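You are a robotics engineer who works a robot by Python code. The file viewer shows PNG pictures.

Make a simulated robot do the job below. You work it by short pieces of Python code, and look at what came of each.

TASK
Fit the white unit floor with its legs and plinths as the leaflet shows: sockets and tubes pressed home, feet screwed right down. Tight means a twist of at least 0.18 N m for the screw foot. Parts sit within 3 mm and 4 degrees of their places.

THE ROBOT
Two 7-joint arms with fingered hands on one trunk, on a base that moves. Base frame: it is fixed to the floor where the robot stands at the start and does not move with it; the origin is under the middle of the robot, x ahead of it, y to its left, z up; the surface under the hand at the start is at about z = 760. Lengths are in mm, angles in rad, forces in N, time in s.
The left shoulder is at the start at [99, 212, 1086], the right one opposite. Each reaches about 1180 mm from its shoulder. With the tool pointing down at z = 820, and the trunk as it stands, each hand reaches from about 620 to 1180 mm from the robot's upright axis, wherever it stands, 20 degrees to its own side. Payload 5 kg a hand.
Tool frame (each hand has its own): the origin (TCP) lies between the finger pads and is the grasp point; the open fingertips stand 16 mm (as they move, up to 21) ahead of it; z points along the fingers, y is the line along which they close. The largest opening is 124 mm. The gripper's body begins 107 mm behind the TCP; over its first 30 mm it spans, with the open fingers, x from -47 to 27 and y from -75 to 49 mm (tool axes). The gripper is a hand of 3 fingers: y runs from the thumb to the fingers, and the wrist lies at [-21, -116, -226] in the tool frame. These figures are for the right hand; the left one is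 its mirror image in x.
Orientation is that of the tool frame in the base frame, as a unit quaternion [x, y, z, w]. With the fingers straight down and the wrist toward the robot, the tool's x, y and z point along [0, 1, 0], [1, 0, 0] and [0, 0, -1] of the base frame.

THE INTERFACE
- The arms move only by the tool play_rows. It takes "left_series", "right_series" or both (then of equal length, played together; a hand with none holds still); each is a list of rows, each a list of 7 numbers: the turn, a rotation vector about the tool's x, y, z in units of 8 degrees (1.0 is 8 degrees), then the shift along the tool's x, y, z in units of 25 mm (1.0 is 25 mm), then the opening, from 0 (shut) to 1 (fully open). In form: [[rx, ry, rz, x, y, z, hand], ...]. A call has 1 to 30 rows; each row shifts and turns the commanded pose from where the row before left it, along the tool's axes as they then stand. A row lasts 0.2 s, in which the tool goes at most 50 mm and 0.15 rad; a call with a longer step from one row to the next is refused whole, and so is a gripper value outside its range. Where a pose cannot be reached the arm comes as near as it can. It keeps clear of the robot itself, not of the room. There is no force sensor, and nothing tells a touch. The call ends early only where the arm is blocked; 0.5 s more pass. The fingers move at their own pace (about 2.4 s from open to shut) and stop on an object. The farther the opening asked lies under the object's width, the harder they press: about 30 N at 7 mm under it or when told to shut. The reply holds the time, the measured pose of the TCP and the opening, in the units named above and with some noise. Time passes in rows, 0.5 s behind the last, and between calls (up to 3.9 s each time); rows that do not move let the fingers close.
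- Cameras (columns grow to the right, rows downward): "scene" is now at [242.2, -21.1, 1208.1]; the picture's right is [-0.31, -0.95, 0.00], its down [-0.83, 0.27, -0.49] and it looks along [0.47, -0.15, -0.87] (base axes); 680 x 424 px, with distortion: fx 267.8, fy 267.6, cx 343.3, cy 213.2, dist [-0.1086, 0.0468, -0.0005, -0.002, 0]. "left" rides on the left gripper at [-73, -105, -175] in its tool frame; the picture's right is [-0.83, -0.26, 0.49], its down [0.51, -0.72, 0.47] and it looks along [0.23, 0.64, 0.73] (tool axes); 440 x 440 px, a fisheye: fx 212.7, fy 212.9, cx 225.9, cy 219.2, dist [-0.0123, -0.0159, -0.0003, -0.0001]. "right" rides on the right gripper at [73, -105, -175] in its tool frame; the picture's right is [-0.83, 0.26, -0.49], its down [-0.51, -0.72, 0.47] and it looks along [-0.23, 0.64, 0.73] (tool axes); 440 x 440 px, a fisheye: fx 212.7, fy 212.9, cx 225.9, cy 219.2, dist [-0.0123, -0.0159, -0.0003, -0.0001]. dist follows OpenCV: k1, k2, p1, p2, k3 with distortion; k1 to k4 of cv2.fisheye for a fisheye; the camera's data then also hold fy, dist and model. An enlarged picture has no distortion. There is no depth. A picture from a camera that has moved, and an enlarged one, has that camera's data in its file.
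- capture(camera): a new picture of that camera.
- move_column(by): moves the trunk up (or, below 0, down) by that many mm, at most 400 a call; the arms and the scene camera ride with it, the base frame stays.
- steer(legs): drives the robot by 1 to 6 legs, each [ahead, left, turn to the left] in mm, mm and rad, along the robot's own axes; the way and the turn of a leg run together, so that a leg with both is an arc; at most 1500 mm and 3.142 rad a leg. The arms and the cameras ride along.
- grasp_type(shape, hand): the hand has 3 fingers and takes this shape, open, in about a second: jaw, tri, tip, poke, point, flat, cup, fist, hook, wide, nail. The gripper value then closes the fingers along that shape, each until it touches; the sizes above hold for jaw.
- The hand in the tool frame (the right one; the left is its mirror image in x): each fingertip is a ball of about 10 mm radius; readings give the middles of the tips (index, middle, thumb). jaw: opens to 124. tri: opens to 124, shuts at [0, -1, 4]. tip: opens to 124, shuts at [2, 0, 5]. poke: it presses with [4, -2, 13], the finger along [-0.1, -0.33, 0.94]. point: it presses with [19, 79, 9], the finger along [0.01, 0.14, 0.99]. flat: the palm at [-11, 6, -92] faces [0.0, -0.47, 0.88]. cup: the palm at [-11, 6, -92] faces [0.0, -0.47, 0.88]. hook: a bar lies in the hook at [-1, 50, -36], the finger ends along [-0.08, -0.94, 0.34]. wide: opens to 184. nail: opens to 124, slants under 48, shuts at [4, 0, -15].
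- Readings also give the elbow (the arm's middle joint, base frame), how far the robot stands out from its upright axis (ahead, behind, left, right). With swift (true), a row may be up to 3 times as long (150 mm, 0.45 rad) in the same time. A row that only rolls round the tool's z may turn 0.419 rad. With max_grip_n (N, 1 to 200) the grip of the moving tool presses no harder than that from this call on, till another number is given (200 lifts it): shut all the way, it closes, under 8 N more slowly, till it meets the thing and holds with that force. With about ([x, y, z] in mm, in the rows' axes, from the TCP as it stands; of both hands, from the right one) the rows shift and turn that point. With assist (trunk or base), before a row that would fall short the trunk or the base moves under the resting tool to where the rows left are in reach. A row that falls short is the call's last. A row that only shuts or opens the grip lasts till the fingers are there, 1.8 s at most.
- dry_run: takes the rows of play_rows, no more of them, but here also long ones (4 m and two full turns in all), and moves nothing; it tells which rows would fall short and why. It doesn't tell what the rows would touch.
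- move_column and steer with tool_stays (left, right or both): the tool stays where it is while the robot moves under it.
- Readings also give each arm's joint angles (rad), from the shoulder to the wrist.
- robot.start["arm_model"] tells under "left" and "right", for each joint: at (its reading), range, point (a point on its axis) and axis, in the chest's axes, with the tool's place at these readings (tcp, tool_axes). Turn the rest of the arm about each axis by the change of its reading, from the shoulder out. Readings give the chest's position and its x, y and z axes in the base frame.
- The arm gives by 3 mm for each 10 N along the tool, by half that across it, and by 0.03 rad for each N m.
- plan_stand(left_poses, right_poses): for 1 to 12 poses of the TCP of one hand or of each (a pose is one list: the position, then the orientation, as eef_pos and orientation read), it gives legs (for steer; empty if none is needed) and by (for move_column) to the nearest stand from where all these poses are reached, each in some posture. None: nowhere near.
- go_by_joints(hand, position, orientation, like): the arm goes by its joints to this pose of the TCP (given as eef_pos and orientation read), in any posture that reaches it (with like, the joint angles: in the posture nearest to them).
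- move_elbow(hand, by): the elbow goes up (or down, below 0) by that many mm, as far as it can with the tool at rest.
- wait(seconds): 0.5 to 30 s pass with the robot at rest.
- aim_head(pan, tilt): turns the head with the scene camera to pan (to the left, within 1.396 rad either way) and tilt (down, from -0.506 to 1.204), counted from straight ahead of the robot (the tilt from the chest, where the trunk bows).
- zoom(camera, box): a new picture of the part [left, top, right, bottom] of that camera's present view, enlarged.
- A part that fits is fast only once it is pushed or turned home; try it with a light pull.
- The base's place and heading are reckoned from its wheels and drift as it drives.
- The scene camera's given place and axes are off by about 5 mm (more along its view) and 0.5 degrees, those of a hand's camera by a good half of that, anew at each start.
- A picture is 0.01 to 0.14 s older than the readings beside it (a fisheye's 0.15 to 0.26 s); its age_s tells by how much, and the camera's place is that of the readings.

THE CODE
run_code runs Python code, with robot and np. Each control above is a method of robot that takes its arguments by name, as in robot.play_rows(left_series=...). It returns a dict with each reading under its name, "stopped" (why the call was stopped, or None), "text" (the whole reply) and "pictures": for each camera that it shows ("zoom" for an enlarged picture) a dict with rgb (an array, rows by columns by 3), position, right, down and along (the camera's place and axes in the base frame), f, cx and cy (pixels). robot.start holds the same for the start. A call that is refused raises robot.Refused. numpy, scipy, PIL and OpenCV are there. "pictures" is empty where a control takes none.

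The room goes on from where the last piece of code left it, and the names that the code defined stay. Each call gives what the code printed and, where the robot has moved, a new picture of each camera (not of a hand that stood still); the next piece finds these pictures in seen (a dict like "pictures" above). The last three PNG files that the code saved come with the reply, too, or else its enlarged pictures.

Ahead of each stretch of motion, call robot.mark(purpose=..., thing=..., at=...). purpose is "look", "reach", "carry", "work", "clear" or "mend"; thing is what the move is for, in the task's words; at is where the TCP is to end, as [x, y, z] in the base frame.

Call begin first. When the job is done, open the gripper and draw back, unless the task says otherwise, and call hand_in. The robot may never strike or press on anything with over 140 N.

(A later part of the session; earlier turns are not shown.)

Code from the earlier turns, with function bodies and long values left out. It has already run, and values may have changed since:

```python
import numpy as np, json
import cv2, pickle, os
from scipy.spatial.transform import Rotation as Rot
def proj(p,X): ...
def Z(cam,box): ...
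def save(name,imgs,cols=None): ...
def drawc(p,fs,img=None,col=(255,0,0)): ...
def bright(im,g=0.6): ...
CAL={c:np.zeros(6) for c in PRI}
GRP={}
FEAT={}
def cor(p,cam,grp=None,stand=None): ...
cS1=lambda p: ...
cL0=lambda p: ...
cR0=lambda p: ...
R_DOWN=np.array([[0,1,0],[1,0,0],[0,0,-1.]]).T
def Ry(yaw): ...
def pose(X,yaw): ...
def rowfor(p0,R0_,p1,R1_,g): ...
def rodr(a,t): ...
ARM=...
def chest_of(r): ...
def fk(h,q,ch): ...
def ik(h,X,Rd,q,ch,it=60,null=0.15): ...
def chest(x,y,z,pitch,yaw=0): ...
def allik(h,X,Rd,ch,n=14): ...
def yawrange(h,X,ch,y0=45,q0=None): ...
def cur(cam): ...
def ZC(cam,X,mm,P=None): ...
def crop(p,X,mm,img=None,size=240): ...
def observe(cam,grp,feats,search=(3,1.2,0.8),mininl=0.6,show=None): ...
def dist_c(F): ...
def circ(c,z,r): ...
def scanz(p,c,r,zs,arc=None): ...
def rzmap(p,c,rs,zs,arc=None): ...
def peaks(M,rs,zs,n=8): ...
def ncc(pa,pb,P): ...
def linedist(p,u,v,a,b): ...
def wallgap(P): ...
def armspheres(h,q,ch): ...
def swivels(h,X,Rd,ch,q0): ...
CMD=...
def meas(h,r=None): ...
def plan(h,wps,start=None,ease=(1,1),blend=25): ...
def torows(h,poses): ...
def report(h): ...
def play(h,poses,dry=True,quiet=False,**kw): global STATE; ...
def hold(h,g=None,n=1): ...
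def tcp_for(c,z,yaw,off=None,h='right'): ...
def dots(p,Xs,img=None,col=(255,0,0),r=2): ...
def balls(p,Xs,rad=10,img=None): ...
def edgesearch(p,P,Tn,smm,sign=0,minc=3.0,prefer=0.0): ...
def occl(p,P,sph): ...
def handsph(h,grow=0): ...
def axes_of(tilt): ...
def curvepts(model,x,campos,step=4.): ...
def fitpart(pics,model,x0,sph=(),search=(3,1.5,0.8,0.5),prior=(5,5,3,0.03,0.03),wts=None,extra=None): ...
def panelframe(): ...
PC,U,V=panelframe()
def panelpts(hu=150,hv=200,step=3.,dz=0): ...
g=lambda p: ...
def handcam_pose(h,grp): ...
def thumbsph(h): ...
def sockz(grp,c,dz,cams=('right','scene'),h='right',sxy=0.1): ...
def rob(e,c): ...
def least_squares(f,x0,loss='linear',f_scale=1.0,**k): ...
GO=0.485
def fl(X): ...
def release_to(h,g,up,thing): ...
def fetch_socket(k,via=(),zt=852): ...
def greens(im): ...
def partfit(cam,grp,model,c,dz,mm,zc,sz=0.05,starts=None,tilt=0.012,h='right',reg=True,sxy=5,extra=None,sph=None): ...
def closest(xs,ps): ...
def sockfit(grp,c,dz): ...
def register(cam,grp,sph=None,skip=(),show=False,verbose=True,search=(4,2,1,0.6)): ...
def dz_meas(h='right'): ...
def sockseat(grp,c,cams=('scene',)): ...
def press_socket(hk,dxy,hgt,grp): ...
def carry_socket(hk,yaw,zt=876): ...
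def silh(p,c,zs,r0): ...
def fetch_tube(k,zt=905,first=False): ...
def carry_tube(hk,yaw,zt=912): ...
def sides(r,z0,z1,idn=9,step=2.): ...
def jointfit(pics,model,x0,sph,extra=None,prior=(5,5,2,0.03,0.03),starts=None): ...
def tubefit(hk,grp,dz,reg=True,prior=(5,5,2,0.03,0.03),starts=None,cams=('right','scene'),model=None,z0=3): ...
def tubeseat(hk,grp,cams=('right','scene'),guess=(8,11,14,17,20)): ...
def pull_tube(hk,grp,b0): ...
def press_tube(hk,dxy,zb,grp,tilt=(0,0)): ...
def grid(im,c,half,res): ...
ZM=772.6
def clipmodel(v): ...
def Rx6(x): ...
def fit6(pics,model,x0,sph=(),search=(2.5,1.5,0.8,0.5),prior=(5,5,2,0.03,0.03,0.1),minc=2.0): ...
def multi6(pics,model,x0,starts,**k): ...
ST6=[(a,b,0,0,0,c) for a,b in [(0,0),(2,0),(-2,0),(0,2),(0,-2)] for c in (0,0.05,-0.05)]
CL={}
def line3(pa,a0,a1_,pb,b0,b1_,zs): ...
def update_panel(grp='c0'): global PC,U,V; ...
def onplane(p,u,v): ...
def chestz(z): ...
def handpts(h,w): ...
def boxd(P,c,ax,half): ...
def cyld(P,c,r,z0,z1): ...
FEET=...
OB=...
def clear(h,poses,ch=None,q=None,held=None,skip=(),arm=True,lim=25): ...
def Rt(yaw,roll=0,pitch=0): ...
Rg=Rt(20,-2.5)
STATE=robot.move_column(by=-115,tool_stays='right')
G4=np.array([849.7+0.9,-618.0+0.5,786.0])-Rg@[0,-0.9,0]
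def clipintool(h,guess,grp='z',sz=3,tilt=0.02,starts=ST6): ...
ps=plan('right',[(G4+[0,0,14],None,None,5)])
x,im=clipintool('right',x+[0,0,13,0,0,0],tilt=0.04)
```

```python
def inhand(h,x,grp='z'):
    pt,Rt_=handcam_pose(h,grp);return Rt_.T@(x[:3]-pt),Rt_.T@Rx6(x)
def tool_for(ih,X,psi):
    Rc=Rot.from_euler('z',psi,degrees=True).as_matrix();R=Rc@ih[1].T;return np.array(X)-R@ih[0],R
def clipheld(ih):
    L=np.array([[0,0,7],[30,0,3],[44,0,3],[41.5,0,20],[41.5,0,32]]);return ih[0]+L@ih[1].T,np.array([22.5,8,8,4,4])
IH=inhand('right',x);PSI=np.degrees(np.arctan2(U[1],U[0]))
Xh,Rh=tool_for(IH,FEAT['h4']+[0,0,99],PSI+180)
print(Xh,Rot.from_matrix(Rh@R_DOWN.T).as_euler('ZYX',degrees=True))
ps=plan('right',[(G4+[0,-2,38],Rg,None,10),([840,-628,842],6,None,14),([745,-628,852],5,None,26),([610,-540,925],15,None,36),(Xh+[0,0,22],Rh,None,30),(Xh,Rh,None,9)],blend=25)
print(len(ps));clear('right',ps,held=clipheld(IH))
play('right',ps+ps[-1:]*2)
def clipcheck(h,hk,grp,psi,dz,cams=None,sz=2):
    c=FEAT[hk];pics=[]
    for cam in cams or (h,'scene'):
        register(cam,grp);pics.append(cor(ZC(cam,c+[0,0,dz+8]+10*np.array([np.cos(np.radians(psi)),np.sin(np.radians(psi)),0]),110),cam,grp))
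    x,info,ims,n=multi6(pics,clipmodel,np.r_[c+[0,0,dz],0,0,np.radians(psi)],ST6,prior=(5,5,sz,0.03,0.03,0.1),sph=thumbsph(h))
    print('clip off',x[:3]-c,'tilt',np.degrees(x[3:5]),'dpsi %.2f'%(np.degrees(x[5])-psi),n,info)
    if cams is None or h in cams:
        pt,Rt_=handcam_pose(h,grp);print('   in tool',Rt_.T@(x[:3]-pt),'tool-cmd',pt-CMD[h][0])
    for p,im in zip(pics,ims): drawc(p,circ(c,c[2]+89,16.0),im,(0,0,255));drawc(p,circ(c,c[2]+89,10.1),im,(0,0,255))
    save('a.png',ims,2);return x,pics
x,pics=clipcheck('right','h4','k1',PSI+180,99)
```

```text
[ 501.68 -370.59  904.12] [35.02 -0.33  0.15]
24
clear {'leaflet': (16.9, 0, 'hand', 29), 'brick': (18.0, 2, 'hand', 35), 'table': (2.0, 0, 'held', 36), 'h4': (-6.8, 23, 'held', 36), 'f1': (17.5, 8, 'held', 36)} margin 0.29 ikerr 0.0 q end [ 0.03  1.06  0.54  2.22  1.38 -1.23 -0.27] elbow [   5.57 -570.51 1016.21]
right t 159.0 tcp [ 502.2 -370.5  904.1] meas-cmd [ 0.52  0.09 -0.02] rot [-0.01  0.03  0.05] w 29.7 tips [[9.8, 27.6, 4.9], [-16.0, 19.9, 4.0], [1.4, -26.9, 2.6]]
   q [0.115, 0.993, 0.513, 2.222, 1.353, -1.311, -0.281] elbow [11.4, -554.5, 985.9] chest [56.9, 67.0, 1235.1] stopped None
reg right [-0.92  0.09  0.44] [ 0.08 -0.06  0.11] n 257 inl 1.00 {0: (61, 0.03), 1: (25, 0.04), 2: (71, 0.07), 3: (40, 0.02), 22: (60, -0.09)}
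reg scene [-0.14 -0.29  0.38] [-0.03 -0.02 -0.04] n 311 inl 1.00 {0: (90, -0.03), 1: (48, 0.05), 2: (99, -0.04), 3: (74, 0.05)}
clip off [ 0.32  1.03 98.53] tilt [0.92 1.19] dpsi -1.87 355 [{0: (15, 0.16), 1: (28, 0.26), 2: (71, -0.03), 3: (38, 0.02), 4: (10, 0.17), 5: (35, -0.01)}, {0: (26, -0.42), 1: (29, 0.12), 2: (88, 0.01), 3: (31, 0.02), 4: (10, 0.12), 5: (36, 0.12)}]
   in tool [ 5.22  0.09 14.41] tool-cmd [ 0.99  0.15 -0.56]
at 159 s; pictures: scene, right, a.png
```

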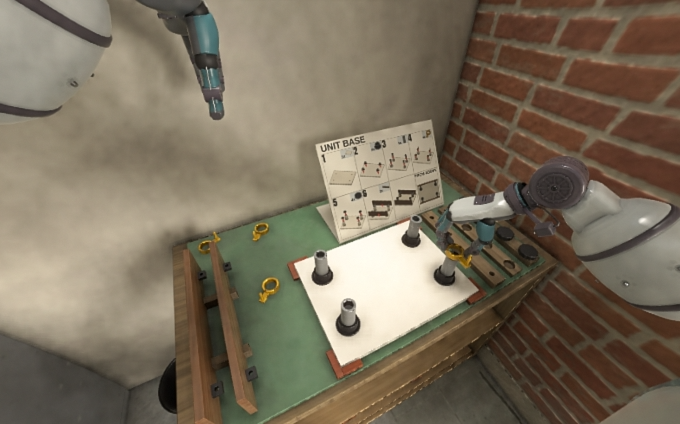

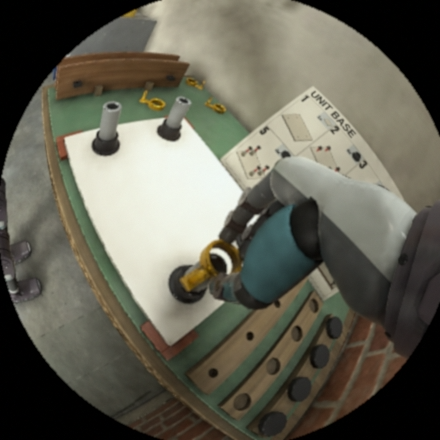

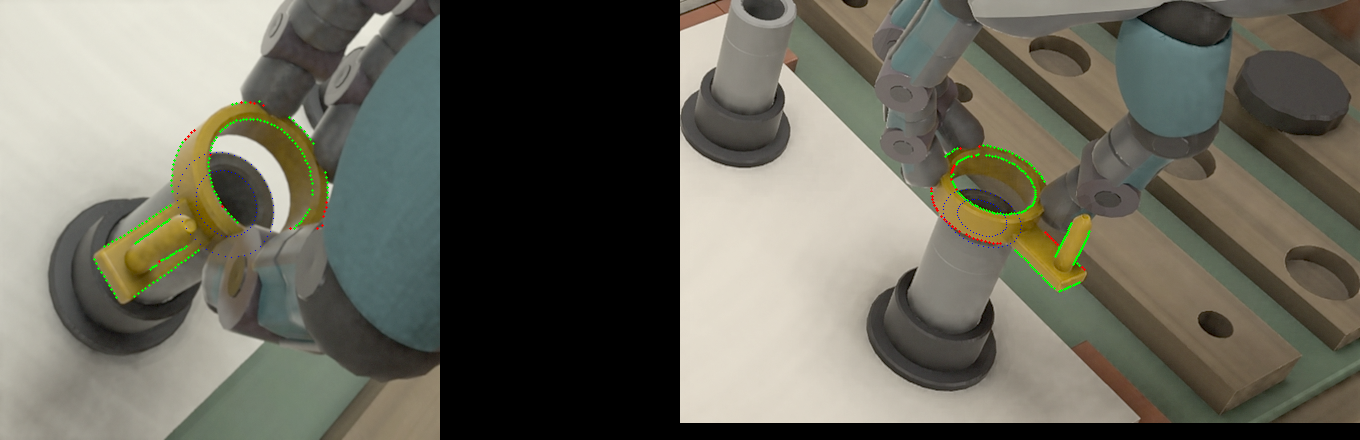

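```python
def corrected(h,x,X,psi):
    dR=Rot.from_euler('z',psi,degrees=True).as_matrix()@Rx6(x).T
    return np.array(X)+dR@(CMD[h][0]-x[:3]),dR@CMD[h][1]
def thread_clip(h,hk,x,psi,grp):
    c=FEAT[hk];Xa,Ra=corrected(h,x,c+[0,0,94],psi);b0=dz_meas(h)
    play(h,plan(h,[(Xa,Ra,None,2.5),(Xa-[0,0,12],None,None,3)],blend=0.1))
    print('give',dz_meas(h)-b0)
    if dz_meas(h)-b0>3.5: return None
    ps=plan(h,[(Xa-[0,0,58],None,None,9),(Xa-[0,0,66.3],None,None,3.5)],blend=0.1);play(h,ps+ps[-1:])
    print('give',dz_meas(h)-b0)
    return clipcheck(h,hk,grp,psi,28.3)[0]
x=thread_clip('right','h4',x,PSI+180,'k2')
```

```text
right t 160.7 tcp [ 501.5 -371.   888.1] meas-cmd [0.31 0.33 0.4 ] rot [0.05 0.11 0.12] w 29.1 tips [[8.1, 27.9, 5.0], [-16.0, 19.9, 4.0], [1.4, -26.9, 2.6]]
   q [0.096, 0.974, 0.504, 2.217, 1.337, -1.288, -0.344] elbow [6.5, -550.5, 978.0] chest [57.0, 67.2, 1235.1] stopped None
give 0.41923054785229397
right t 163.0 tcp [ 499.7 -372.4  835.6] meas-cmd [-1.49 -1.07  2.2 ] rot [0.05 0.11 0.12] w 28.6 tips [[8.9, 27.9, 4.7], [-15.4, 19.3, 5.5], [1.4, -26.9, 2.6]]
   q [0.072, 0.927, 0.438, 2.176, 1.276, -1.216, -0.405] elbow [-8.8, -537.1, 962.9] chest [57.0, 67.4, 1235.1] stopped None
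give 2.2192305478522485
reg right [1.69 1.39 0.47] [-0.    0.02  0.02] n 248 inl 1.00 {0: (61, -0.04), 1: (17, 0.02), 2: (71, 0.14), 3: (39, 0.01), 22: (60, -0.2)}
reg scene [-0.11 -0.24  0.43] [-0.02 -0.02 -0.03] n 290 inl 1.00 {0: (90, -0.02), 1: (27, 0.06), 2: (99, -0.04), 3: (74, 0.05)}
clip off [-0.97 -0.47 29.84] tilt [0.55 1.35] dpsi -0.08 277 [{0: (15, 0.27), 1: (13, 0.06), 2: (38, 0.13), 3: (38, 0.03), 4: (10, -0.17), 5: (29, 0.0)}, {0: (29, -0.14), 1: (12, 0.14), 2: (52, -0.04), 3: (34, 0.01), 4: (10, 0.01), 5: (30, 0.16)}]
   in tool [ 5.5   0.32 15.17] tool-cmd [-0.01 -0.64  2.37]
at 163 s; pictures: scene, right, a.png
```

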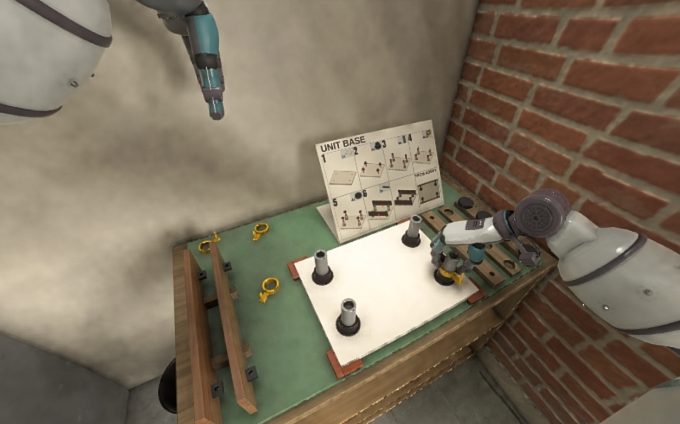

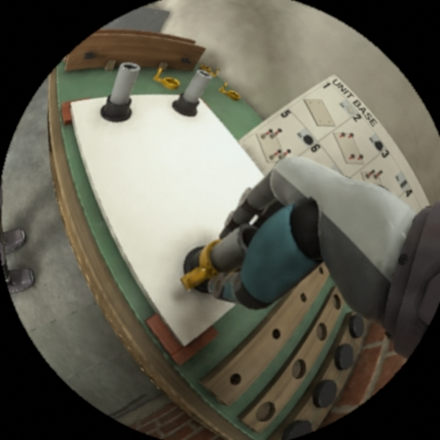

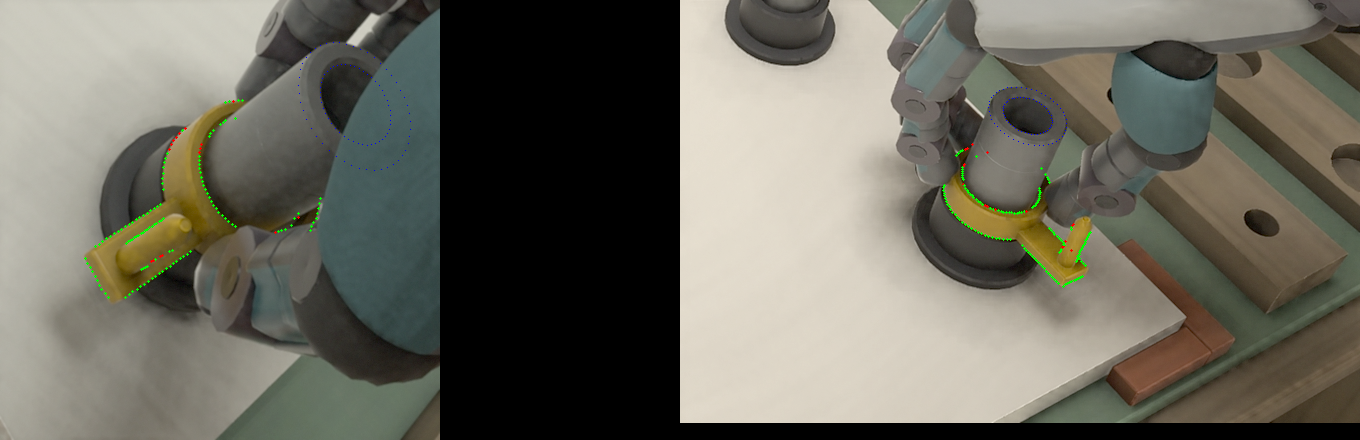

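```python
play('right',[(CMD['right'][0]-[0,0,1.5],CMD['right'][1],0.0)],quiet=True)
release_to('right',GO,80,'clip')
p0=CMD['right'][0].copy()
WAIT=tcp_for(FEET['f4'],880,0)
ps=plan('right',[(p0+[0,0,30],None,None,12),(np.r_[p0[:2],918],None,None,24),(np.r_[WAIT[:2],905]+[0,30,0],0,0.56,36),(WAIT,0,0.56,20)],blend=18)
clear('right',ps)
robot.mark(purpose='reach',thing='screw foot',at=fl(tcp_for(FEET['f4'],806,0)))
play('right',ps+ps[-1:]*2);print(STATE['stands out'])
x,pics=clipcheck('right','h4','k3',PSI+180,28,cams=('scene',),sz=0.05)
x,pics=clipcheck('right','h4','k3',PSI+180,28)
```

```text
clear {'h4': (12.0, 0, 'hand', 0)} margin 0.29 ikerr 0.0 q end [-0.07  0.9   0.88  1.87  1.22 -1.27 -0.24] elbow [ -52.98 -536.31  979.61]
right t 168.3 tcp [ 465.9 -647.5  879.9] meas-cmd [-0.7 -0.7 -0.1] rot [ 0.    0.32 -0.08] w 67.4 tips [[8.3, 43.9, 5.0], [-16.2, 44.2, 4.9], [0.3, -45.4, 4.0]]
   q [-0.002, 0.864, 0.876, 1.873, 1.189, -1.328, -0.258] elbow [-41.7, -527.2, 959.7] chest [56.9, 67.1, 1234.8] stopped None
[812.0, 264.0, 456.0, 792.0]
reg scene [-0.07 -0.35  0.37] [-0.03 -0.02 -0.03] n 316 inl 1.00 {0: (90, -0.01), 1: (53, 0.0), 2: (99, -0.04), 3: (74, 0.06)}
clip off [-0.76 -0.39 28.  ] tilt [0.64 0.39] dpsi 0.06 157 [{0: (30, -0.09), 1: (17, -0.01), 2: (50, 0.09), 3: (33, -0.0), 4: (10, -0.0), 5: (36, 0.14)}]
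reg right [-0.11 -0.23 -0.18] [ 0.07 -0.02 -0.03] n 43 inl 0.84 {0: (22, -0.01), 1: (21, -0.03)}
reg scene [-0.07 -0.35  0.36] [-0.03 -0.02 -0.03] n 316 inl 1.00 {0: (90, -0.01), 1: (53, 0.0), 2: (99, -0.04), 3: (74, 0.06)}
clip off [-1.06  0.01 28.19] tilt [1.55 1.15] dpsi -0.05 184 [{0: (23, 0.29), 2: (27, 0.42), 3: (34, 0.06), 5: (19, 0.7)}, {0: (30, -0.07), 1: (17, -0.08), 2: (51, 0.05), 3: (33, 0.06), 4: (10, 0.05), 5: (36, 0.22)}]
   in tool [280.06  31.65  61.79] tool-cmd [-0.37 -0.14  1.1 ]
at 168 s; pictures: scene, right, a.png
```

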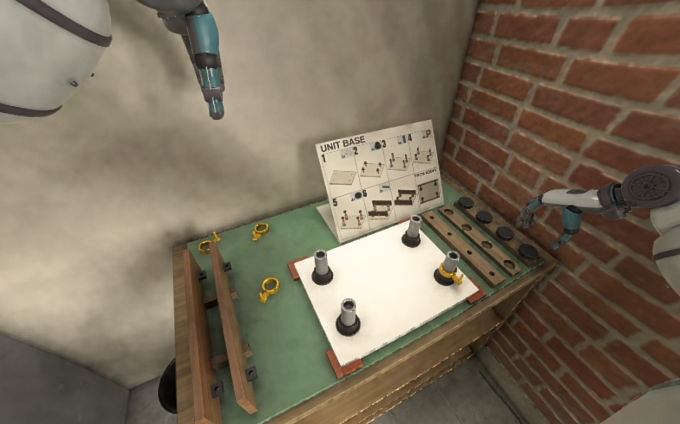

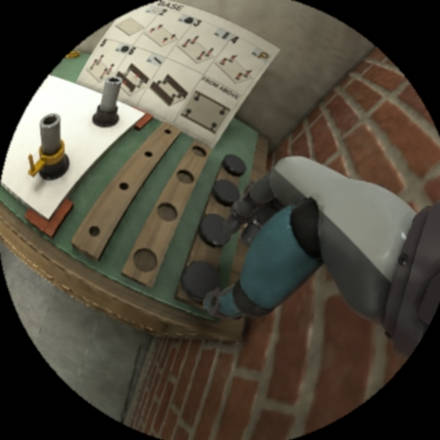

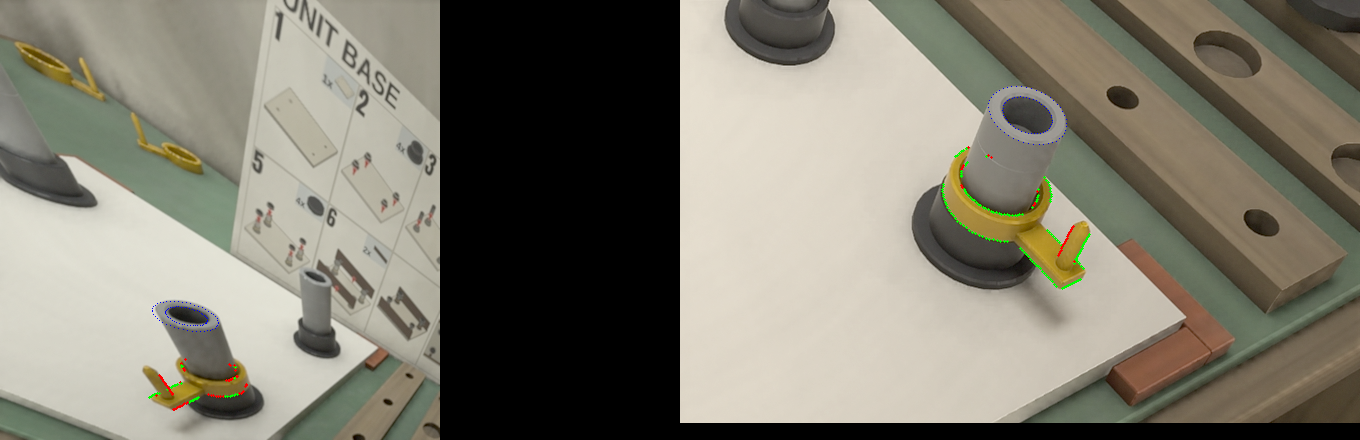

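```python
ch=chest_of(STATE)
def armclear(h,q,ch,w=60,skip=()):
    C,rr,p=armspheres(h,q,ch);return min((round(float((f(C[:9])-rr[:9]).min())),k) for k,f in OB.items() if k not in skip)
for X,ys in [([656,69,788],(5,25,-100)),([881,56,788],(5,25,-78)),([864,231,788],(35,55)),([649,-355,834],(-128,-105)),([627,-66,834],(-133,-110,-216)),([477,-78,834],(-90,-54))]:
    for y in ys:
        print(X,y,end=' hand:');L,r_=handpts('left',60);P=np.array(X)+L@Ry(y).T
        print({k:round(float((f(P)-r_).min())) for k,f in OB.items() if (f(P)-r_).min()<30 and k!='table'})
        qs=swivels('left',X,Ry(y),ch,[1.5,0.4,-1.3,1.6,0.9,-1.3,0.5]);qs.sort(key=lambda q:fk('left',q,ch)[2][3][2])
        for q in qs[::max(1,len(qs)//4)]:
            print('     ',q,'m %.2f'%np.minimum(q-ARM['left']['lo'],ARM['left']['hi']-q).min(),fk('left',q,ch)[2][3].round(),armclear('left',q,ch))
```

```text
[656, 69, 788] 5 hand:{}
      [ 0.69 -0.09 -0.39  2.03 -0.29 -1.65  0.38] m 0.31 [201. 224. 766.] (-81, 'plA')
      [ 0.91  0.27 -0.71  2.03  0.01 -1.72  0.82] m 0.29 [288. 382. 808.] (-64, 'plB')
      [ 1.38  0.55 -1.28  2.03  0.37 -1.61  1.37] m 0.40 [411. 502. 965.] (35, 'plB')
      [ 1.95  0.54 -1.93  2.03  0.63 -1.35  1.83] m 0.48 [ 499.  495. 1165.] (107, 'plA')
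[656, 69, 788] 25 hand:{}
      [ 1.21  0.4  -1.08  1.98  0.17 -1.9   1.46] m 0.11 [384. 436. 894.] (-17, 'plB')
      [ 1.5   0.49 -1.41  1.98  0.43 -1.81  1.76] m 0.19 [448. 472. 994.] (38, 'plB')
      [ 1.81  0.48 -1.76  1.98  0.65 -1.66  2.01] m 0.35 [ 498.  470. 1107.] (97, 'plB')
      [ 2.11  0.38 -2.11  1.98  0.83 -1.44  2.25] m 0.46 [ 531.  427. 1229.] (126, 'plA')
      [ 2.37  0.17 -2.42  1.98  0.98 -1.17  2.47] m 0.14 [ 536.  335. 1343.] (151, 'plA')
[656, 69, 788] -100 hand:{}
      [ 0.96  0.07 -0.28  1.69  0.9  -1.91 -1.11] m 0.10 [321. 303. 815.] (-71, 'plB')
      [ 1.18  0.44 -0.76  1.69  1.31 -1.49 -0.9 ] m 0.51 [375. 462. 900.] (25, 'plB')
      [ 1.57  0.64 -1.34  1.69  1.65 -1.08 -0.86] m 0.82 [ 435.  535. 1040.] (85, 'plB')
      [ 1.99  0.62 -1.92  1.69  2.02 -0.73 -0.98] m 0.65 [ 482.  528. 1182.] (110, 'plB')
      [ 2.27  0.46 -2.35  1.69  2.58 -0.49 -1.35] m 0.22 [ 510.  469. 1292.] (131, 'plB')
[881, 56, 788] 5 hand:{'back': 8}
      [ 1.09 -0.18 -0.24  1.4  -0.24 -1.41  0.35] m 0.23 [367. 187. 857.] (-80, 'plA')
      [ 1.24  0.13 -0.67  1.39  0.12 -1.43  0.71] m 0.53 [418. 317. 893.] (-57, 'plB')
      [ 1.55  0.35 -1.24  1.39  0.51 -1.3   1.11] m 0.71 [ 483.  410. 1011.] (44, 'plB')
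      [ 1.95  0.36 -1.85  1.39  0.83 -1.05  1.45] m 0.71 [ 530.  414. 1161.] (113, 'plA')
      [ 2.28  0.14 -2.44  1.39  1.11 -0.7   1.75] m 0.12 [ 546.  324. 1301.] (143, 'plA')
[881, 56, 788] 25 hand:{'back': 8}
      [ 1.12 -0.19 -0.3   1.34 -0.42 -1.51  0.72] m 0.21 [377. 177. 867.] (-86, 'plA')
      [ 1.28  0.08 -0.73  1.34 -0.01 -1.59  1.05] m 0.42 [431. 294. 905.] (-47, 'plB')
      [ 1.58  0.28 -1.28  1.34  0.45 -1.5   1.43] m 0.50 [ 496.  377. 1018.] (39, 'plB')
      [ 1.95  0.28 -1.87  1.34  0.86 -1.27  1.74] m 0.68 [ 540.  376. 1163.] (121, 'plA')
      [ 2.27  0.07 -2.44  1.34  1.25 -0.91  1.97] m 0.12 [ 549.  288. 1297.] (159, 'plA')
[881, 56, 788] -78 hand:{'back': 9}
      [ 1.31 -0.12 -0.04  1.02  0.56 -1.61 -1.16] m 0.28 [446. 220. 927.] (-42, 'plB')
      [ 1.33 -0.27  0.23  1.02  0.28 -1.68 -1.3 ] m 0.14 [441. 161. 939.] (-30, 'plA')
      [ 1.51  0.27 -0.91  1.02  1.35 -1.23 -0.89] m 0.67 [485. 378. 998.] (40, 'plB')
      [ 1.78  0.36 -1.52  1.02  1.87 -0.93 -0.9 ] m 0.76 [ 517.  416. 1099.] (70, 'back')
      [ 2.03  0.31 -2.06  1.02  2.46 -0.71 -1.1 ] m 0.41 [ 539.  395. 1194.] (66, 'back')
[864, 231, 788] 35 hand:{'back': 17, 'plA': 16}
      [ 1.04 -0.09 -0.1   1.5  -0.44 -1.55  0.63] m 0.31 [353. 232. 838.] (-91, 'plB')
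      [ 1.11  0.17 -0.42  1.5  -0.14 -1.64  0.91] m 0.37 [376. 347. 859.] (-38, 'plB')
      [ 1.37  0.47 -0.95  1.5   0.3  -1.6   1.33] m 0.41 [425. 470. 960.] (49, 'plB')
      [ 1.75  0.58 -1.56  1.5   0.67 -1.42  1.66] m 0.58 [ 474.  512. 1098.] (95, 'plB')
      [ 2.15  0.48 -2.18  1.5   0.98 -1.14  1.93] m 0.39 [ 513.  472. 1243.] (122, 'plB')
[864, 231, 788] 55 hand:{'back': 28, 'plA': 26}
      [ 1.09 -0.12 -0.13  1.41 -0.61 -1.68  0.96] m 0.28 [372. 216. 854.] (-93, 'plB')
      [ 1.19  0.17 -0.53  1.41 -0.17 -1.81  1.27] m 0.20 [404. 343. 883.] (-42, 'plB')
      [ 1.51  0.44 -1.14  1.41  0.41 -1.76  1.71] m 0.25 [ 461.  455. 1002.] (55, 'plB')
      [ 1.94  0.48 -1.84  1.41  0.91 -1.5   2.04] m 0.51 [ 511.  468. 1161.] (108, 'plA')
[649, -355, 834] -128 hand:{'h3': 11}
      [ 1.74 -0.32 -1.41  0.76  1.79 -1.3  -1.26] m 0.08 [ 497.   94. 1092.] (97, 'h1')
[649, -355, 834] -105 hand:{'h3': 11}
      [ 1.46 -0.29 -0.98  1.04  1.12 -1.35 -0.8 ] m 0.11 [455. 113. 985.] (23, 'plA')
      [ 1.66 -0.2  -1.33  1.04  1.48 -1.13 -0.74] m 0.20 [ 502.  148. 1051.] (76, 'h1')
      [ 1.87 -0.19 -1.67  1.04  1.87 -0.91 -0.77] m 0.21 [ 528.  153. 1131.] (123, 'h1')
      [ 2.05 -0.24 -1.98  1.04  2.3  -0.73 -0.9 ] m 0.16 [ 532.  135. 1205.] (144, 'leaflet')
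[627, -66, 834] -133 hand:{'h1': 11}
      [ 1.24  0.06 -0.7   1.5   1.24 -1.91 -1.25] m 0.10 [420. 283. 893.] (-45, 'plB')
      [ 1.44  0.23 -1.04  1.5   1.54 -1.62 -1.2 ] m 0.38 [470. 357. 966.] (13, 'plB')
      [ 1.69  0.32 -1.4   1.5   1.82 -1.35 -1.23] m 0.66 [ 511.  394. 1063.] (87, 'plB')
      [ 1.95  0.31 -1.77  1.5   2.12 -1.11 -1.34] m 0.71 [ 537.  392. 1166.] (152, 'plA')
      [ 2.17  0.23 -2.09  1.5   2.47 -0.92 -1.53] m 0.39 [ 546.  359. 1259.] (187, 'plA')
[627, -66, 834] -110 hand:{'h1': 11}
      [ 1.07 -0.04 -0.49  1.64  0.94 -1.9  -1.02] m 0.11 [361. 244. 842.] (-78, 'plB')
      [ 1.35  0.28 -0.96  1.64  1.37 -1.48 -0.83] m 0.53 [442. 384. 936.] (-2, 'plB')
      [ 1.75  0.41 -1.51  1.64  1.74 -1.05 -0.83] m 0.82 [ 506.  439. 1089.] (110, 'plB')
      [ 2.13  0.34 -2.02  1.64  2.21 -0.69 -1.03] m 0.55 [ 536.  410. 1242.] (170, 'plA')
[627, -66, 834] -216 hand:{'h1': 11}
      [ 1.94  0.01 -1.76  1.27  1.89 -1.87 -2.48] m 0.14 [ 548.  250. 1157.] (138, 'h1')
      [ 2.05 -0.02 -1.94  1.27  2.05 -1.75 -2.53] m 0.26 [ 552.  236. 1208.] (144, 'leaflet')
      [ 2.17 -0.07 -2.11  1.27  2.21 -1.64 -2.6 ] m 0.33 [ 549.  213. 1255.] (148, 'leaflet')
      [ 2.27 -0.15 -2.28  1.27  2.38 -1.54 -2.69] m 0.25 [ 539.  182. 1297.] (151, 'leaflet')
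      [ 2.35 -0.23 -2.44  1.27  2.56 -1.45 -2.79] m 0.13 [ 523.  146. 1331.] (155, 'leaflet')
[477, -78, 834] -90 hand:{'h2': 11}
      [ 0.77 -0.02 -0.57  2.12  0.69 -1.87 -0.61] m 0.14 [233. 248. 774.] (-55, 'plA')
      [ 1.27  0.42 -1.13  2.12  1.06 -1.31 -0.16] m 0.40 [401. 445. 916.] (11, 'plB')
      [ 1.94  0.48 -1.83  2.12  1.21 -0.72  0.16] m 0.40 [ 510.  469. 1161.] (147, 'plA')
      [ 2.42  0.22 -2.35  2.12  0.92 -0.21  0.77] m 0.22 [ 527.  357. 1365.] (189, 'plA')
      [ 2.52  0.11 -2.46  2.12  0.14 -0.12  1.64] m 0.11 [ 516.  307. 1411.] (200, 'plA')
[477, -78, 834] -54 hand:{'h2': 11}
      [ 0.61 -0.1  -0.61  2.25  0.19 -1.78 -0.24] m 0.23 [157. 210. 758.] (-2, 'table')
      [ 0.9   0.22 -0.88  2.25  0.44 -1.63  0.21] m 0.26 [284. 358. 801.] (-64, 'plB')
      [ 1.46  0.47 -1.41  2.25  0.63 -1.31  0.75] m 0.26 [442. 464. 979.] (49, 'plB')
      [ 2.06  0.4  -1.99  2.25  0.64 -0.95  1.26] m 0.26 [ 528.  433. 1208.] (160, 'plA')
      [ 2.49  0.08 -2.4   2.25  0.38 -0.66  1.94] m 0.16 [ 521.  295. 1400.] (199, 'plA')
at 168 s; pictures: none, as the robot has not moved
```

```python
OB['back']=lambda P:(978-0.04*P[:,1])-P[:,0]
c1=CL['r1b'][:3].copy();c1[2]=ZM
G1=np.r_[c1[:2],788.0]-Ry(35)@[3,-0.9,0];H1=np.r_[G1[:2],880]
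qL0=np.array(STATE['left_joint angles'])
qs=swivels('left',H1,Ry(35),ch,[1.9,0.45,-1.9,1.98,0.75,-1.6,2.1]);q=min(qs,key=lambda q:abs(fk('left',q,ch)[2][3][2]-1230));print(q,fk('left',q,ch)[2][3])
for t in np.linspace(0,1,7):
    qq=qL0*(1-t)+q*t;p,R,P,_=fk('left',qq,ch);L,r_=handpts('left',124)
    print(p,R[:,2],armclear('left',qq,ch),min((round(float((f(p+L@R.T)-r_).min())),k) for k,f in OB.items()))
clear('left',plan('left',[(G1,35,GO,12)],start=(H1,Ry(35),GO)),q=q)
robot.mark(purpose='reach',thing='clip',at=fl(G1))
STATE=robot.go_by_joints(hand='left',position=fl(H1),orientation=pose(H1,35)[3:],like=[float(a) for a in q]);CMD['left']=[H1.copy(),Ry(35),1.0];report('left')
```

```text
[ 2.11  0.42 -1.89  2.    0.97 -1.69  2.25] [ 525.67  441.43 1234.48]
[ 716.19   68.32 1245.39] [-0.01 -0.   -1.  ] (251, 'cabinet') (169, 'back')
[ 713.34   38.62 1191.65] [-0.01 -0.   -1.  ] (252, 'cabinet') (173, 'back')
[ 707.94   19.8  1132.38] [-0.01 -0.   -1.  ] (252, 'cabinet') (179, 'back')
[ 699.89   12.84 1069.46] [-0.01 -0.   -1.  ] (251, 'cabinet') (180, 'h1')
[ 689.06   18.36 1004.96] [-0. -0. -1.] (250, 'cabinet') (117, 'h1')
[675.34  36.58 941.07] [-0. -0. -1.] (239, 'plB') (68, 'h1')
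[658.56  67.32 880.  ] [-0. -0. -1.] (204, 'plA') (41, 'plA')
clear {'table': (0.4, 8, 'hand', 0)} margin 0.33 ikerr 0.0 q end [ 1.98  0.39 -1.95  1.93  0.83 -1.63  2.28] elbow [ 526.32  431.03 1172.66]
left t 170.9 tcp [658.   67.2 879.6] meas-cmd [-0.54 -0.11 -0.4 ] rot [-0.21 -0.15 -0.28] w 123.8 tips [[-8.8, 71.1, 4.0], [16.8, 70.8, 5.1], [-0.1, -72.2, 1.2]]
   q [2.059, 0.435, -1.831, 2.009, 0.935, -1.726, 2.22] elbow [520.8, 444.7, 1213.5] chest [57.5, 65.7, 1234.0] stopped None
at 171 s; pictures: scene, left
```

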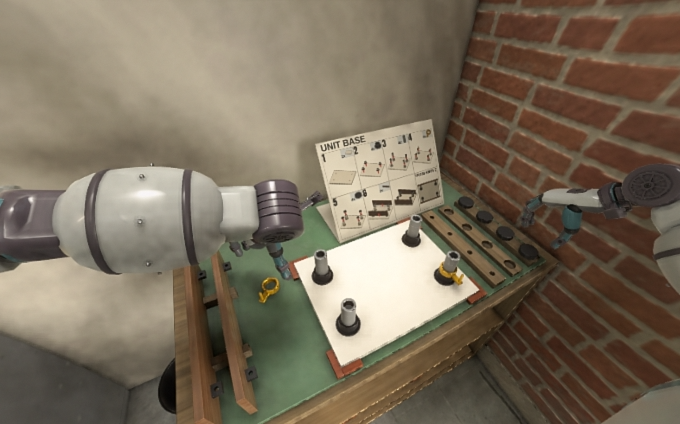

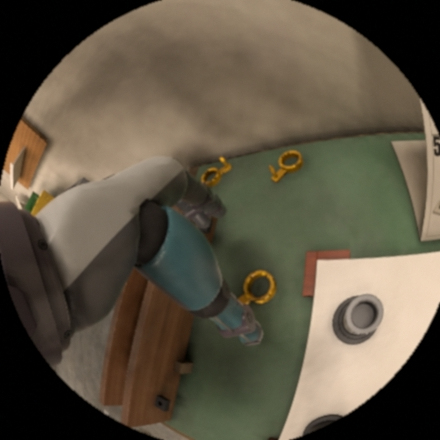

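```python
register('left','m0');pt,Rt_=handcam_pose('left','m0');print('tool by camera - cmd',pt-CMD['left'][0],np.degrees(Rot.from_matrix(Rt_@CMD['left'][1].T).as_rotvec()))
x,im=clipintool('left',CL['r1b'],grp='m0',tilt=0.001,sz=0.05)
ps=plan('left',[(G1+[0,0,28],35,GO,11),(G1+[0,0,1.0],35,GO,7)],blend=1)
play('left',ps+ps[-1:]*2)
register('left','m1')
x,im=clipintool('left',CL['r1b'],grp='m1',tilt=0.001,sz=0.05)
pt,Rt_=handcam_pose('left','m1');tips=[pt+Rt_@np.array(t) for t in STATE['left_fingertips']]
pa=cor(ZC('left',pt+[0,0,-5],120),'left','m1');register('scene','m1');pb=cor(ZC('scene',pt,100),'scene','m1')
save('a.png',[im,balls(pa,tips),balls(pb,tips)],3)
```

```text
reg left [-1.07  1.41  0.2 ] [-0.09 -0.08 -0.07] n 64 inl 1.00 {0: (25, -0.02), 3: (39, 0.02)}
tool by camera - cmd [-2.55  1.05  0.28] [-0.16  0.01 -0.1 ]
clip [655.78  69.63 772.46] tilt [ 0.   -0.03] psi 137.7 190 [{0: (39, -0.16), 1: (41, -0.06), 2: (90, -0.06), 3: (18, -0.0), 4: (2, -0.11), 5: (1, 0.05)}]
   in tool [  1.4    0.73 107.81] tool-cmd [-2.55  1.05  0.28]
left t 173.5 tcp [657.9  66.8 789.7] meas-cmd [-0.64 -0.51  0.7 ] rot [-0.15 -0.05 -0.28] w 59.3 tips [[-7.7, 39.2, 5.2], [14.6, 40.2, 5.1], [0.3, -41.3, 3.9]]
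   q [1.946, 0.407, -1.909, 1.936, 0.81, -1.655, 2.257] elbow [523.4, 436.2, 1159.2] chest [56.4, 67.3, 1234.9] stopped None
reg left [-1.4   1.75  0.46] [-0.05 -0.05 -0.01] n 56 inl 1.00 {0: (21, -0.02), 3: (35, 0.02)}
clip [656.13  69.44 772.45] tilt [ 0.   -0.05] psi 137.9 119 [{0: (31, -0.2), 1: (22, -0.05), 2: (72, -0.01)}]
   in tool [ 0.67  0.63 17.46] tool-cmd [-2.55  1.23  0.91]
reg scene [-0.13 -0.21  0.37] [-0.02 -0.01 -0.02] n 286 inl 1.00 {0: (75, -0.02), 1: (53, -0.01), 2: (99, -0.04), 3: (59, -0.05)}
at 174 s; pictures: scene, left
```

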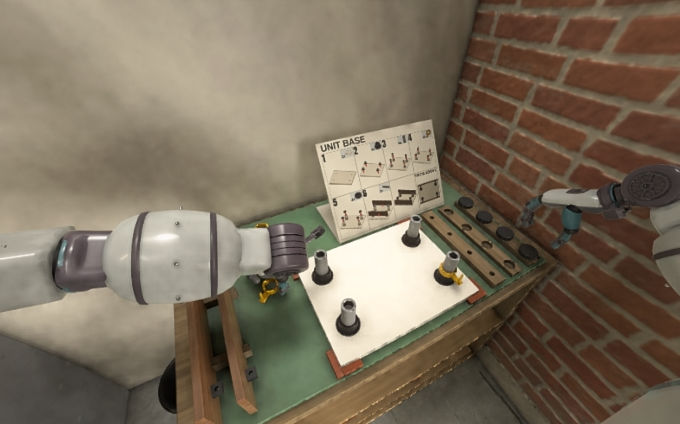

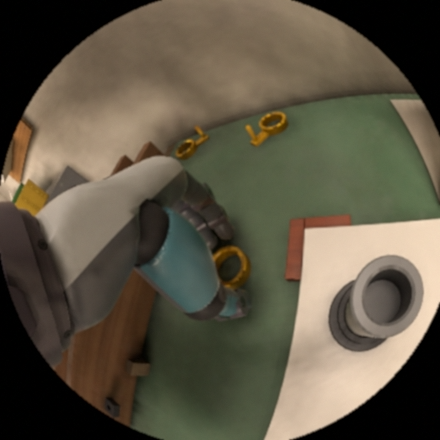

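```python
pm,Rm_=meas('left');tipm=[pm+Rm_@np.array(t) for t in STATE['left_fingertips']]
def ballsc(p,Xs,img,col,rad=10):
    for X in Xs:
        d=X-p['position'];d/=np.linalg.norm(d);e1=np.cross(d,[0,0,1.]);e1/=np.linalg.norm(e1);e2=np.cross(d,e1)
        dots(p,[X+rad*(np.cos(t)*e1+np.sin(t)*e2) for t in np.linspace(0,6.28,24)],img,col,1)
    return img
i1=ballsc(pa,tipm,balls(pa,tips),(255,0,0));i2=ballsc(pb,tipm,balls(pb,tips),(255,0,0))
save('a.png',[cv2.resize(i1,None,fx=1.6,fy=1.6),cv2.resize(i2[60:400,170:520],None,fx=2,fy=2)],2)
```

```text
at 174 s; pictures: a.png
```

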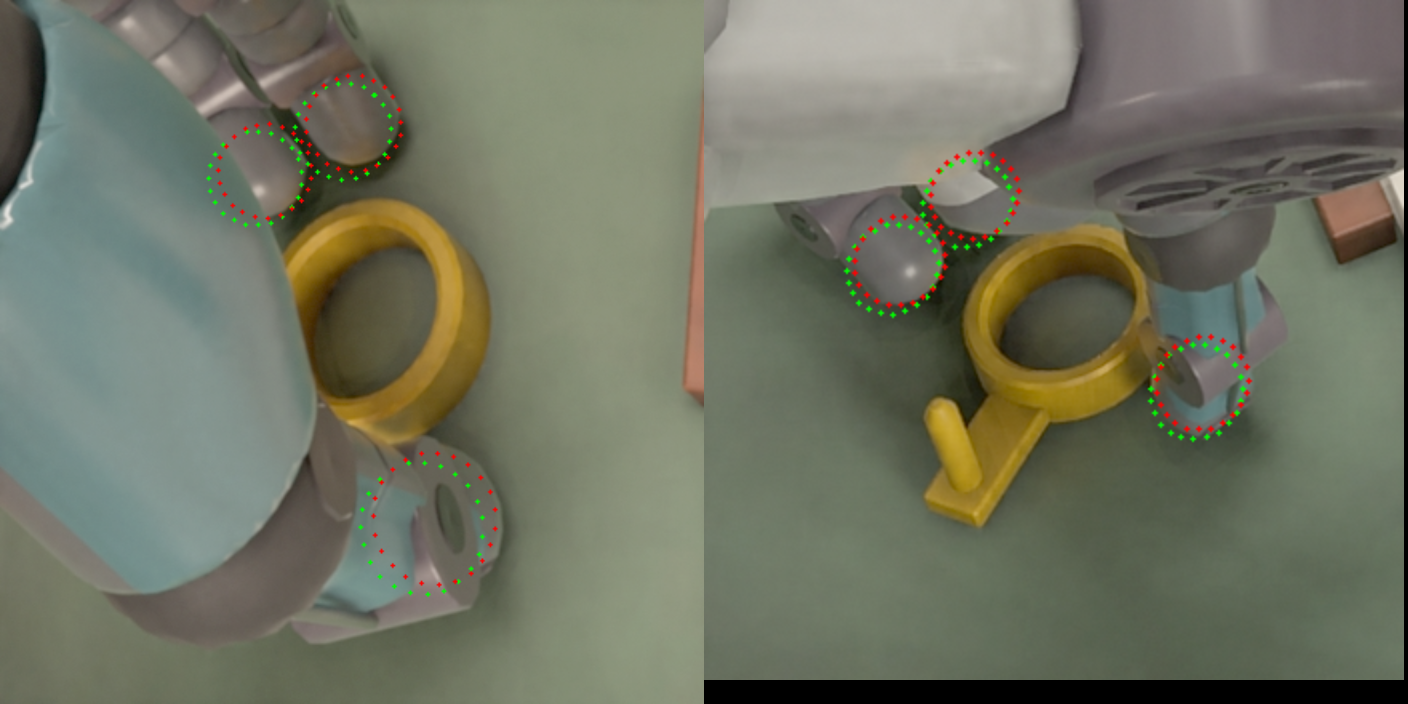

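```python
CAL['left']=CAL['left']+(GRP['left','m0']+GRP['left','m1'])/2
GRP['left','z']=np.zeros(6)
g=CMD['left'][0]-[0,0,1.7]
play('left',[(g,CMD['left'][1],GO)]+[(g,CMD['left'][1],0.0)]*3)
def clipboth(h,guess,grp,sz=2,tilt=0.03):
    pics=[]
    for cam in (h,'scene'):
        register(cam,grp,verbose=False);pics.append(cor(ZC(cam,guess[:3]+[0,0,12]+12*np.array([np.cos(guess[5]),np.sin(guess[5]),0]),100),cam,grp))
    x,info,ims,n=multi6(pics,clipmodel,guess,ST6,prior=(5,5,sz,tilt,tilt,0.1),sph=thumbsph(h));pt,Rt_=handcam_pose(h,grp)
    print('clip',x[:3],'tilt',np.degrees(x[3:5]),'psi %.1f'%np.degrees(x[5]),n,info);print('   in tool',Rt_.T@(x[:3]-pt),'tool-cmd',pt-CMD[h][0])
    save('b.png',ims,2);return x
x=clipboth('left',CL['r1b'],'m2')
assert 26<STATE['left_width']<38
IH=inhand('left',x,'m2')
Xh,Rh=tool_for(IH,FEAT['h3']+[0,0,99],PSI)
print(Xh,Rot.from_matrix(Rh@R_DOWN.T).as_euler('ZYX',degrees=True))
ps=plan('left',[(g+[0,0,14],None,None,7),(np.r_[g[:2],935],20,None,30),(Xh+[0,0,30],Rh,None,36),(Xh,Rh,None,10)],blend=30)
print(len(ps));clear('left',ps,held=clipheld(IH))
print(robot.dry_run(left_series=torows('left',ps[:30]))['text'])
```

```text
left t 175.0 tcp [657.5  66.8 788.8] meas-cmd [-1.04 -0.51  1.5 ] rot [-0.31 -0.1  -0.28] w 34.2 tips [[-7.9, 25.6, 5.0], [16.1, 25.9, 4.9], [-0.1, -32.2, 3.8]]
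   q [1.944, 0.408, -1.909, 1.936, 0.808, -1.653, 2.257] elbow [523.8, 437.1, 1159.9] chest [56.2, 67.3, 1234.9] stopped None
clip [654.85  68.24 772.64] tilt [-0.59 -0.07] psi 138.0 222 [{0: (24, -0.01), 1: (21, 0.09), 2: (60, -0.07)}, {0: (14, -0.4), 1: (18, 0.18), 2: (56, 0.01), 3: (32, -0.0), 4: (10, 0.17), 5: (35, 0.02)}]
   in tool [ 2.54 -1.76 15.69] tool-cmd [-0.81 -0.09  1.04]
[ 646.19 -356.87  905.32] [-98.75  -0.17   0.32]
28
clear {'table': (-13.1, 0, 'held', 36), 'h1': (24.4, 12, 'held', 36), 'h3': (-6.9, 27, 'held', 36)} margin 0.25 ikerr 0.0 q end [ 1.9  -0.15 -1.55  1.16  1.7  -0.96 -0.52] elbow [ 534.93  172.08 1148.02]
every row is in reach
left fingertips at the last pose, as now bent (base frame): [[634.0, -382.0, 901.0], [658.0, -385.0, 901.0], [651.0, -325.0, 901.0]]
at 175 s; pictures: scene, left, b.png
```

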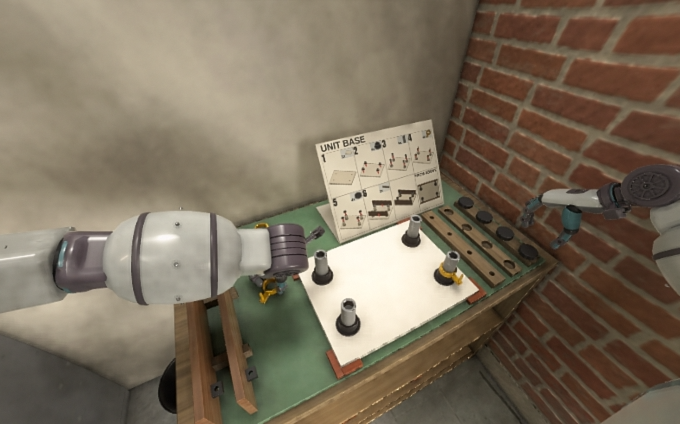

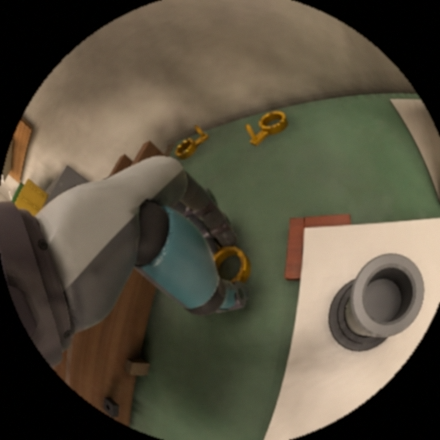

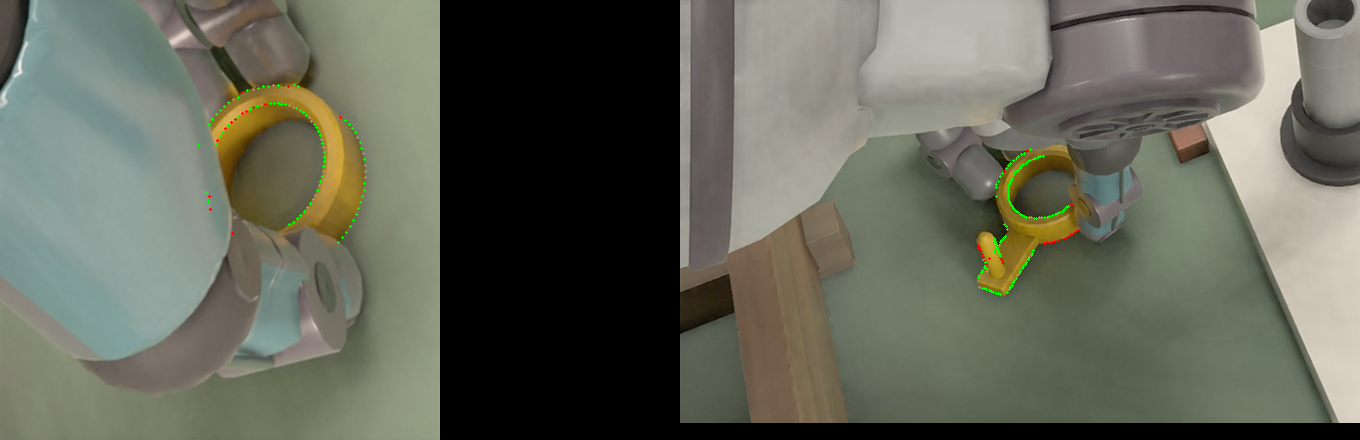

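```python
robot.mark(purpose='carry',thing='clip',at=fl(Xh-[0,0,71]))
play('left',ps+ps[-1:]*2)
x,pics=clipcheck('left','h3','k4',PSI,99)
```

```text
left t 181.1 tcp [ 646.4 -355.8  905.2] meas-cmd [ 0.21  1.07 -0.12] rot [-0.4  -0.24  0.15] w 31.6 tips [[-8.5, 25.2, 4.8], [15.3, 24.7, 4.6], [0.7, -29.6, 2.8]]
   q [1.918, -0.143, -1.588, 1.169, 1.735, -0.923, -0.517] elbow [537.0, 175.6, 1160.4] chest [58.3, 67.0, 1235.0] stopped None
reg left [-0.44 -0.38  1.26] [ 0.01 -0.01 -0.06] n 88 inl 0.98 {0: (32, 0.0), 1: (44, 0.01), 2: (12, -0.05)}
reg scene [-0.07 -0.26  0.39] [-0.03 -0.02 -0.03] n 316 inl 1.00 {0: (90, -0.02), 1: (53, -0.02), 2: (99, -0.05), 3: (74, -0.02)}
clip off [ -0.44  -0.65 100.36] tilt [0.15 0.58] dpsi -5.45 192 [{0: (23, -0.01), 1: (8, 0.22), 2: (52, 0.0)}, {0: (29, -0.4), 1: (26, 0.0), 2: (72, 0.0), 3: (8, -0.07), 5: (15, 0.17)}]
   in tool [ 2.12 -1.22 13.97] tool-cmd [ 0.07 -0.1  -0.36]
at 181 s; pictures: scene, left, a.png
```

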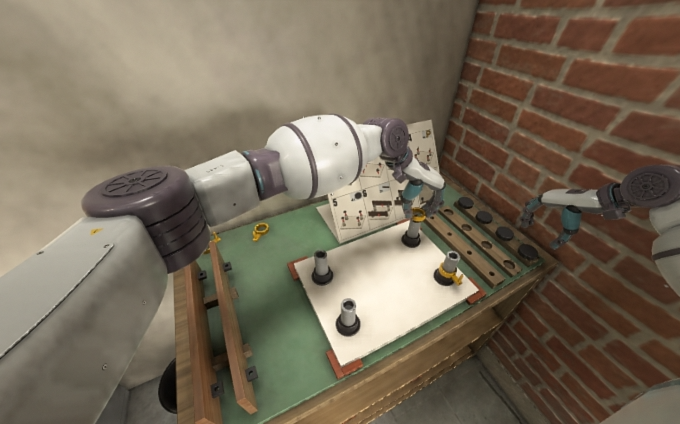

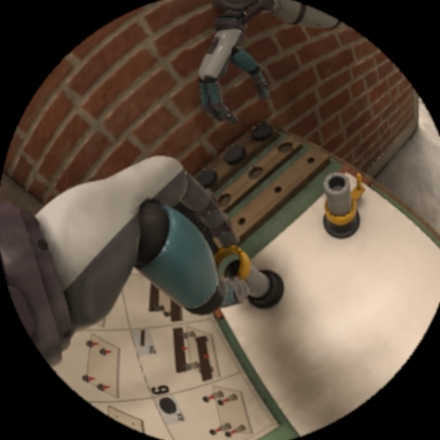

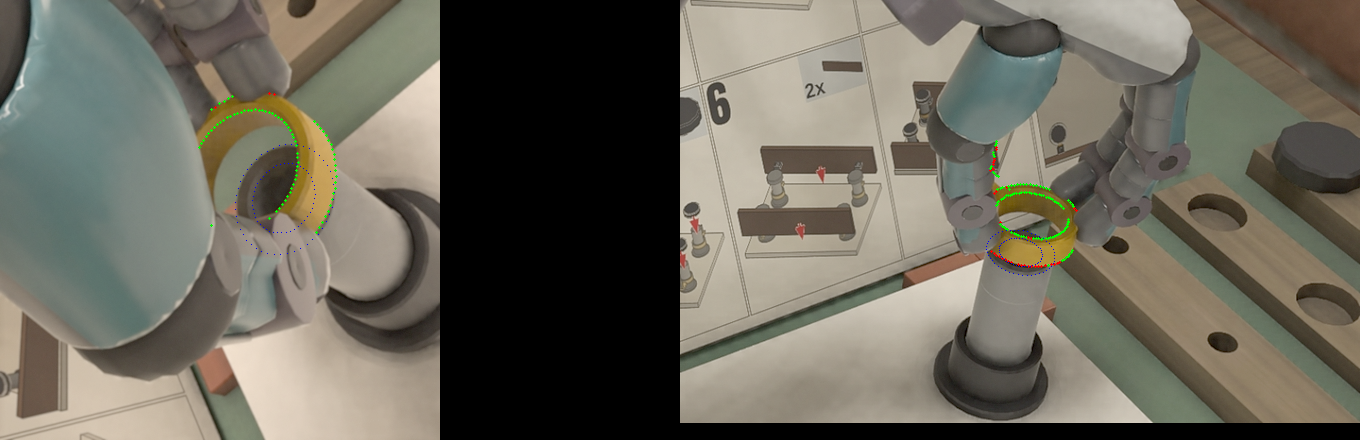

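```python
register('right','k4')
c=FEAT['h3']+[0,0,100.4];pr_=cor(cur('right'),'right','k4');u,v=proj(pr_,c+20*U+[0,0,12]);print(u,v)
pz=cor(Z('right',[u-17,v-17,u+17,v+17]),'right','k4')
def overlay(p,x,model=clipmodel,img=None,col=(255,0,0)):
    Rm=Rx6(x);L,Tn,ids=model(Rm.T@(p['position']-x[:3]));return dots(p,x[:3]+L@Rm.T,img,col,1)
x0=x.copy();x0[5]=np.radians(PSI)
save('a.png',[bright(pz['rgb']),overlay(pz,x0),cv2.resize(bright(pics[1]['rgb'])[100:270,250:420],(440,440),interpolation=cv2.INTER_CUBIC),cv2.resize(overlay(pics[1],x0)[100:270,250:420],(440,440),interpolation=cv2.INTER_CUBIC)],2)
```

```text
reg right [-0.37  0.34  0.03] [ 0.07 -0.04 -0.08] n 76 inl 1.00 {0: (21, -0.05), 1: (55, -0.01)}
122.43821548961284 65.05617760704052
at 181 s; pictures: a.png
```

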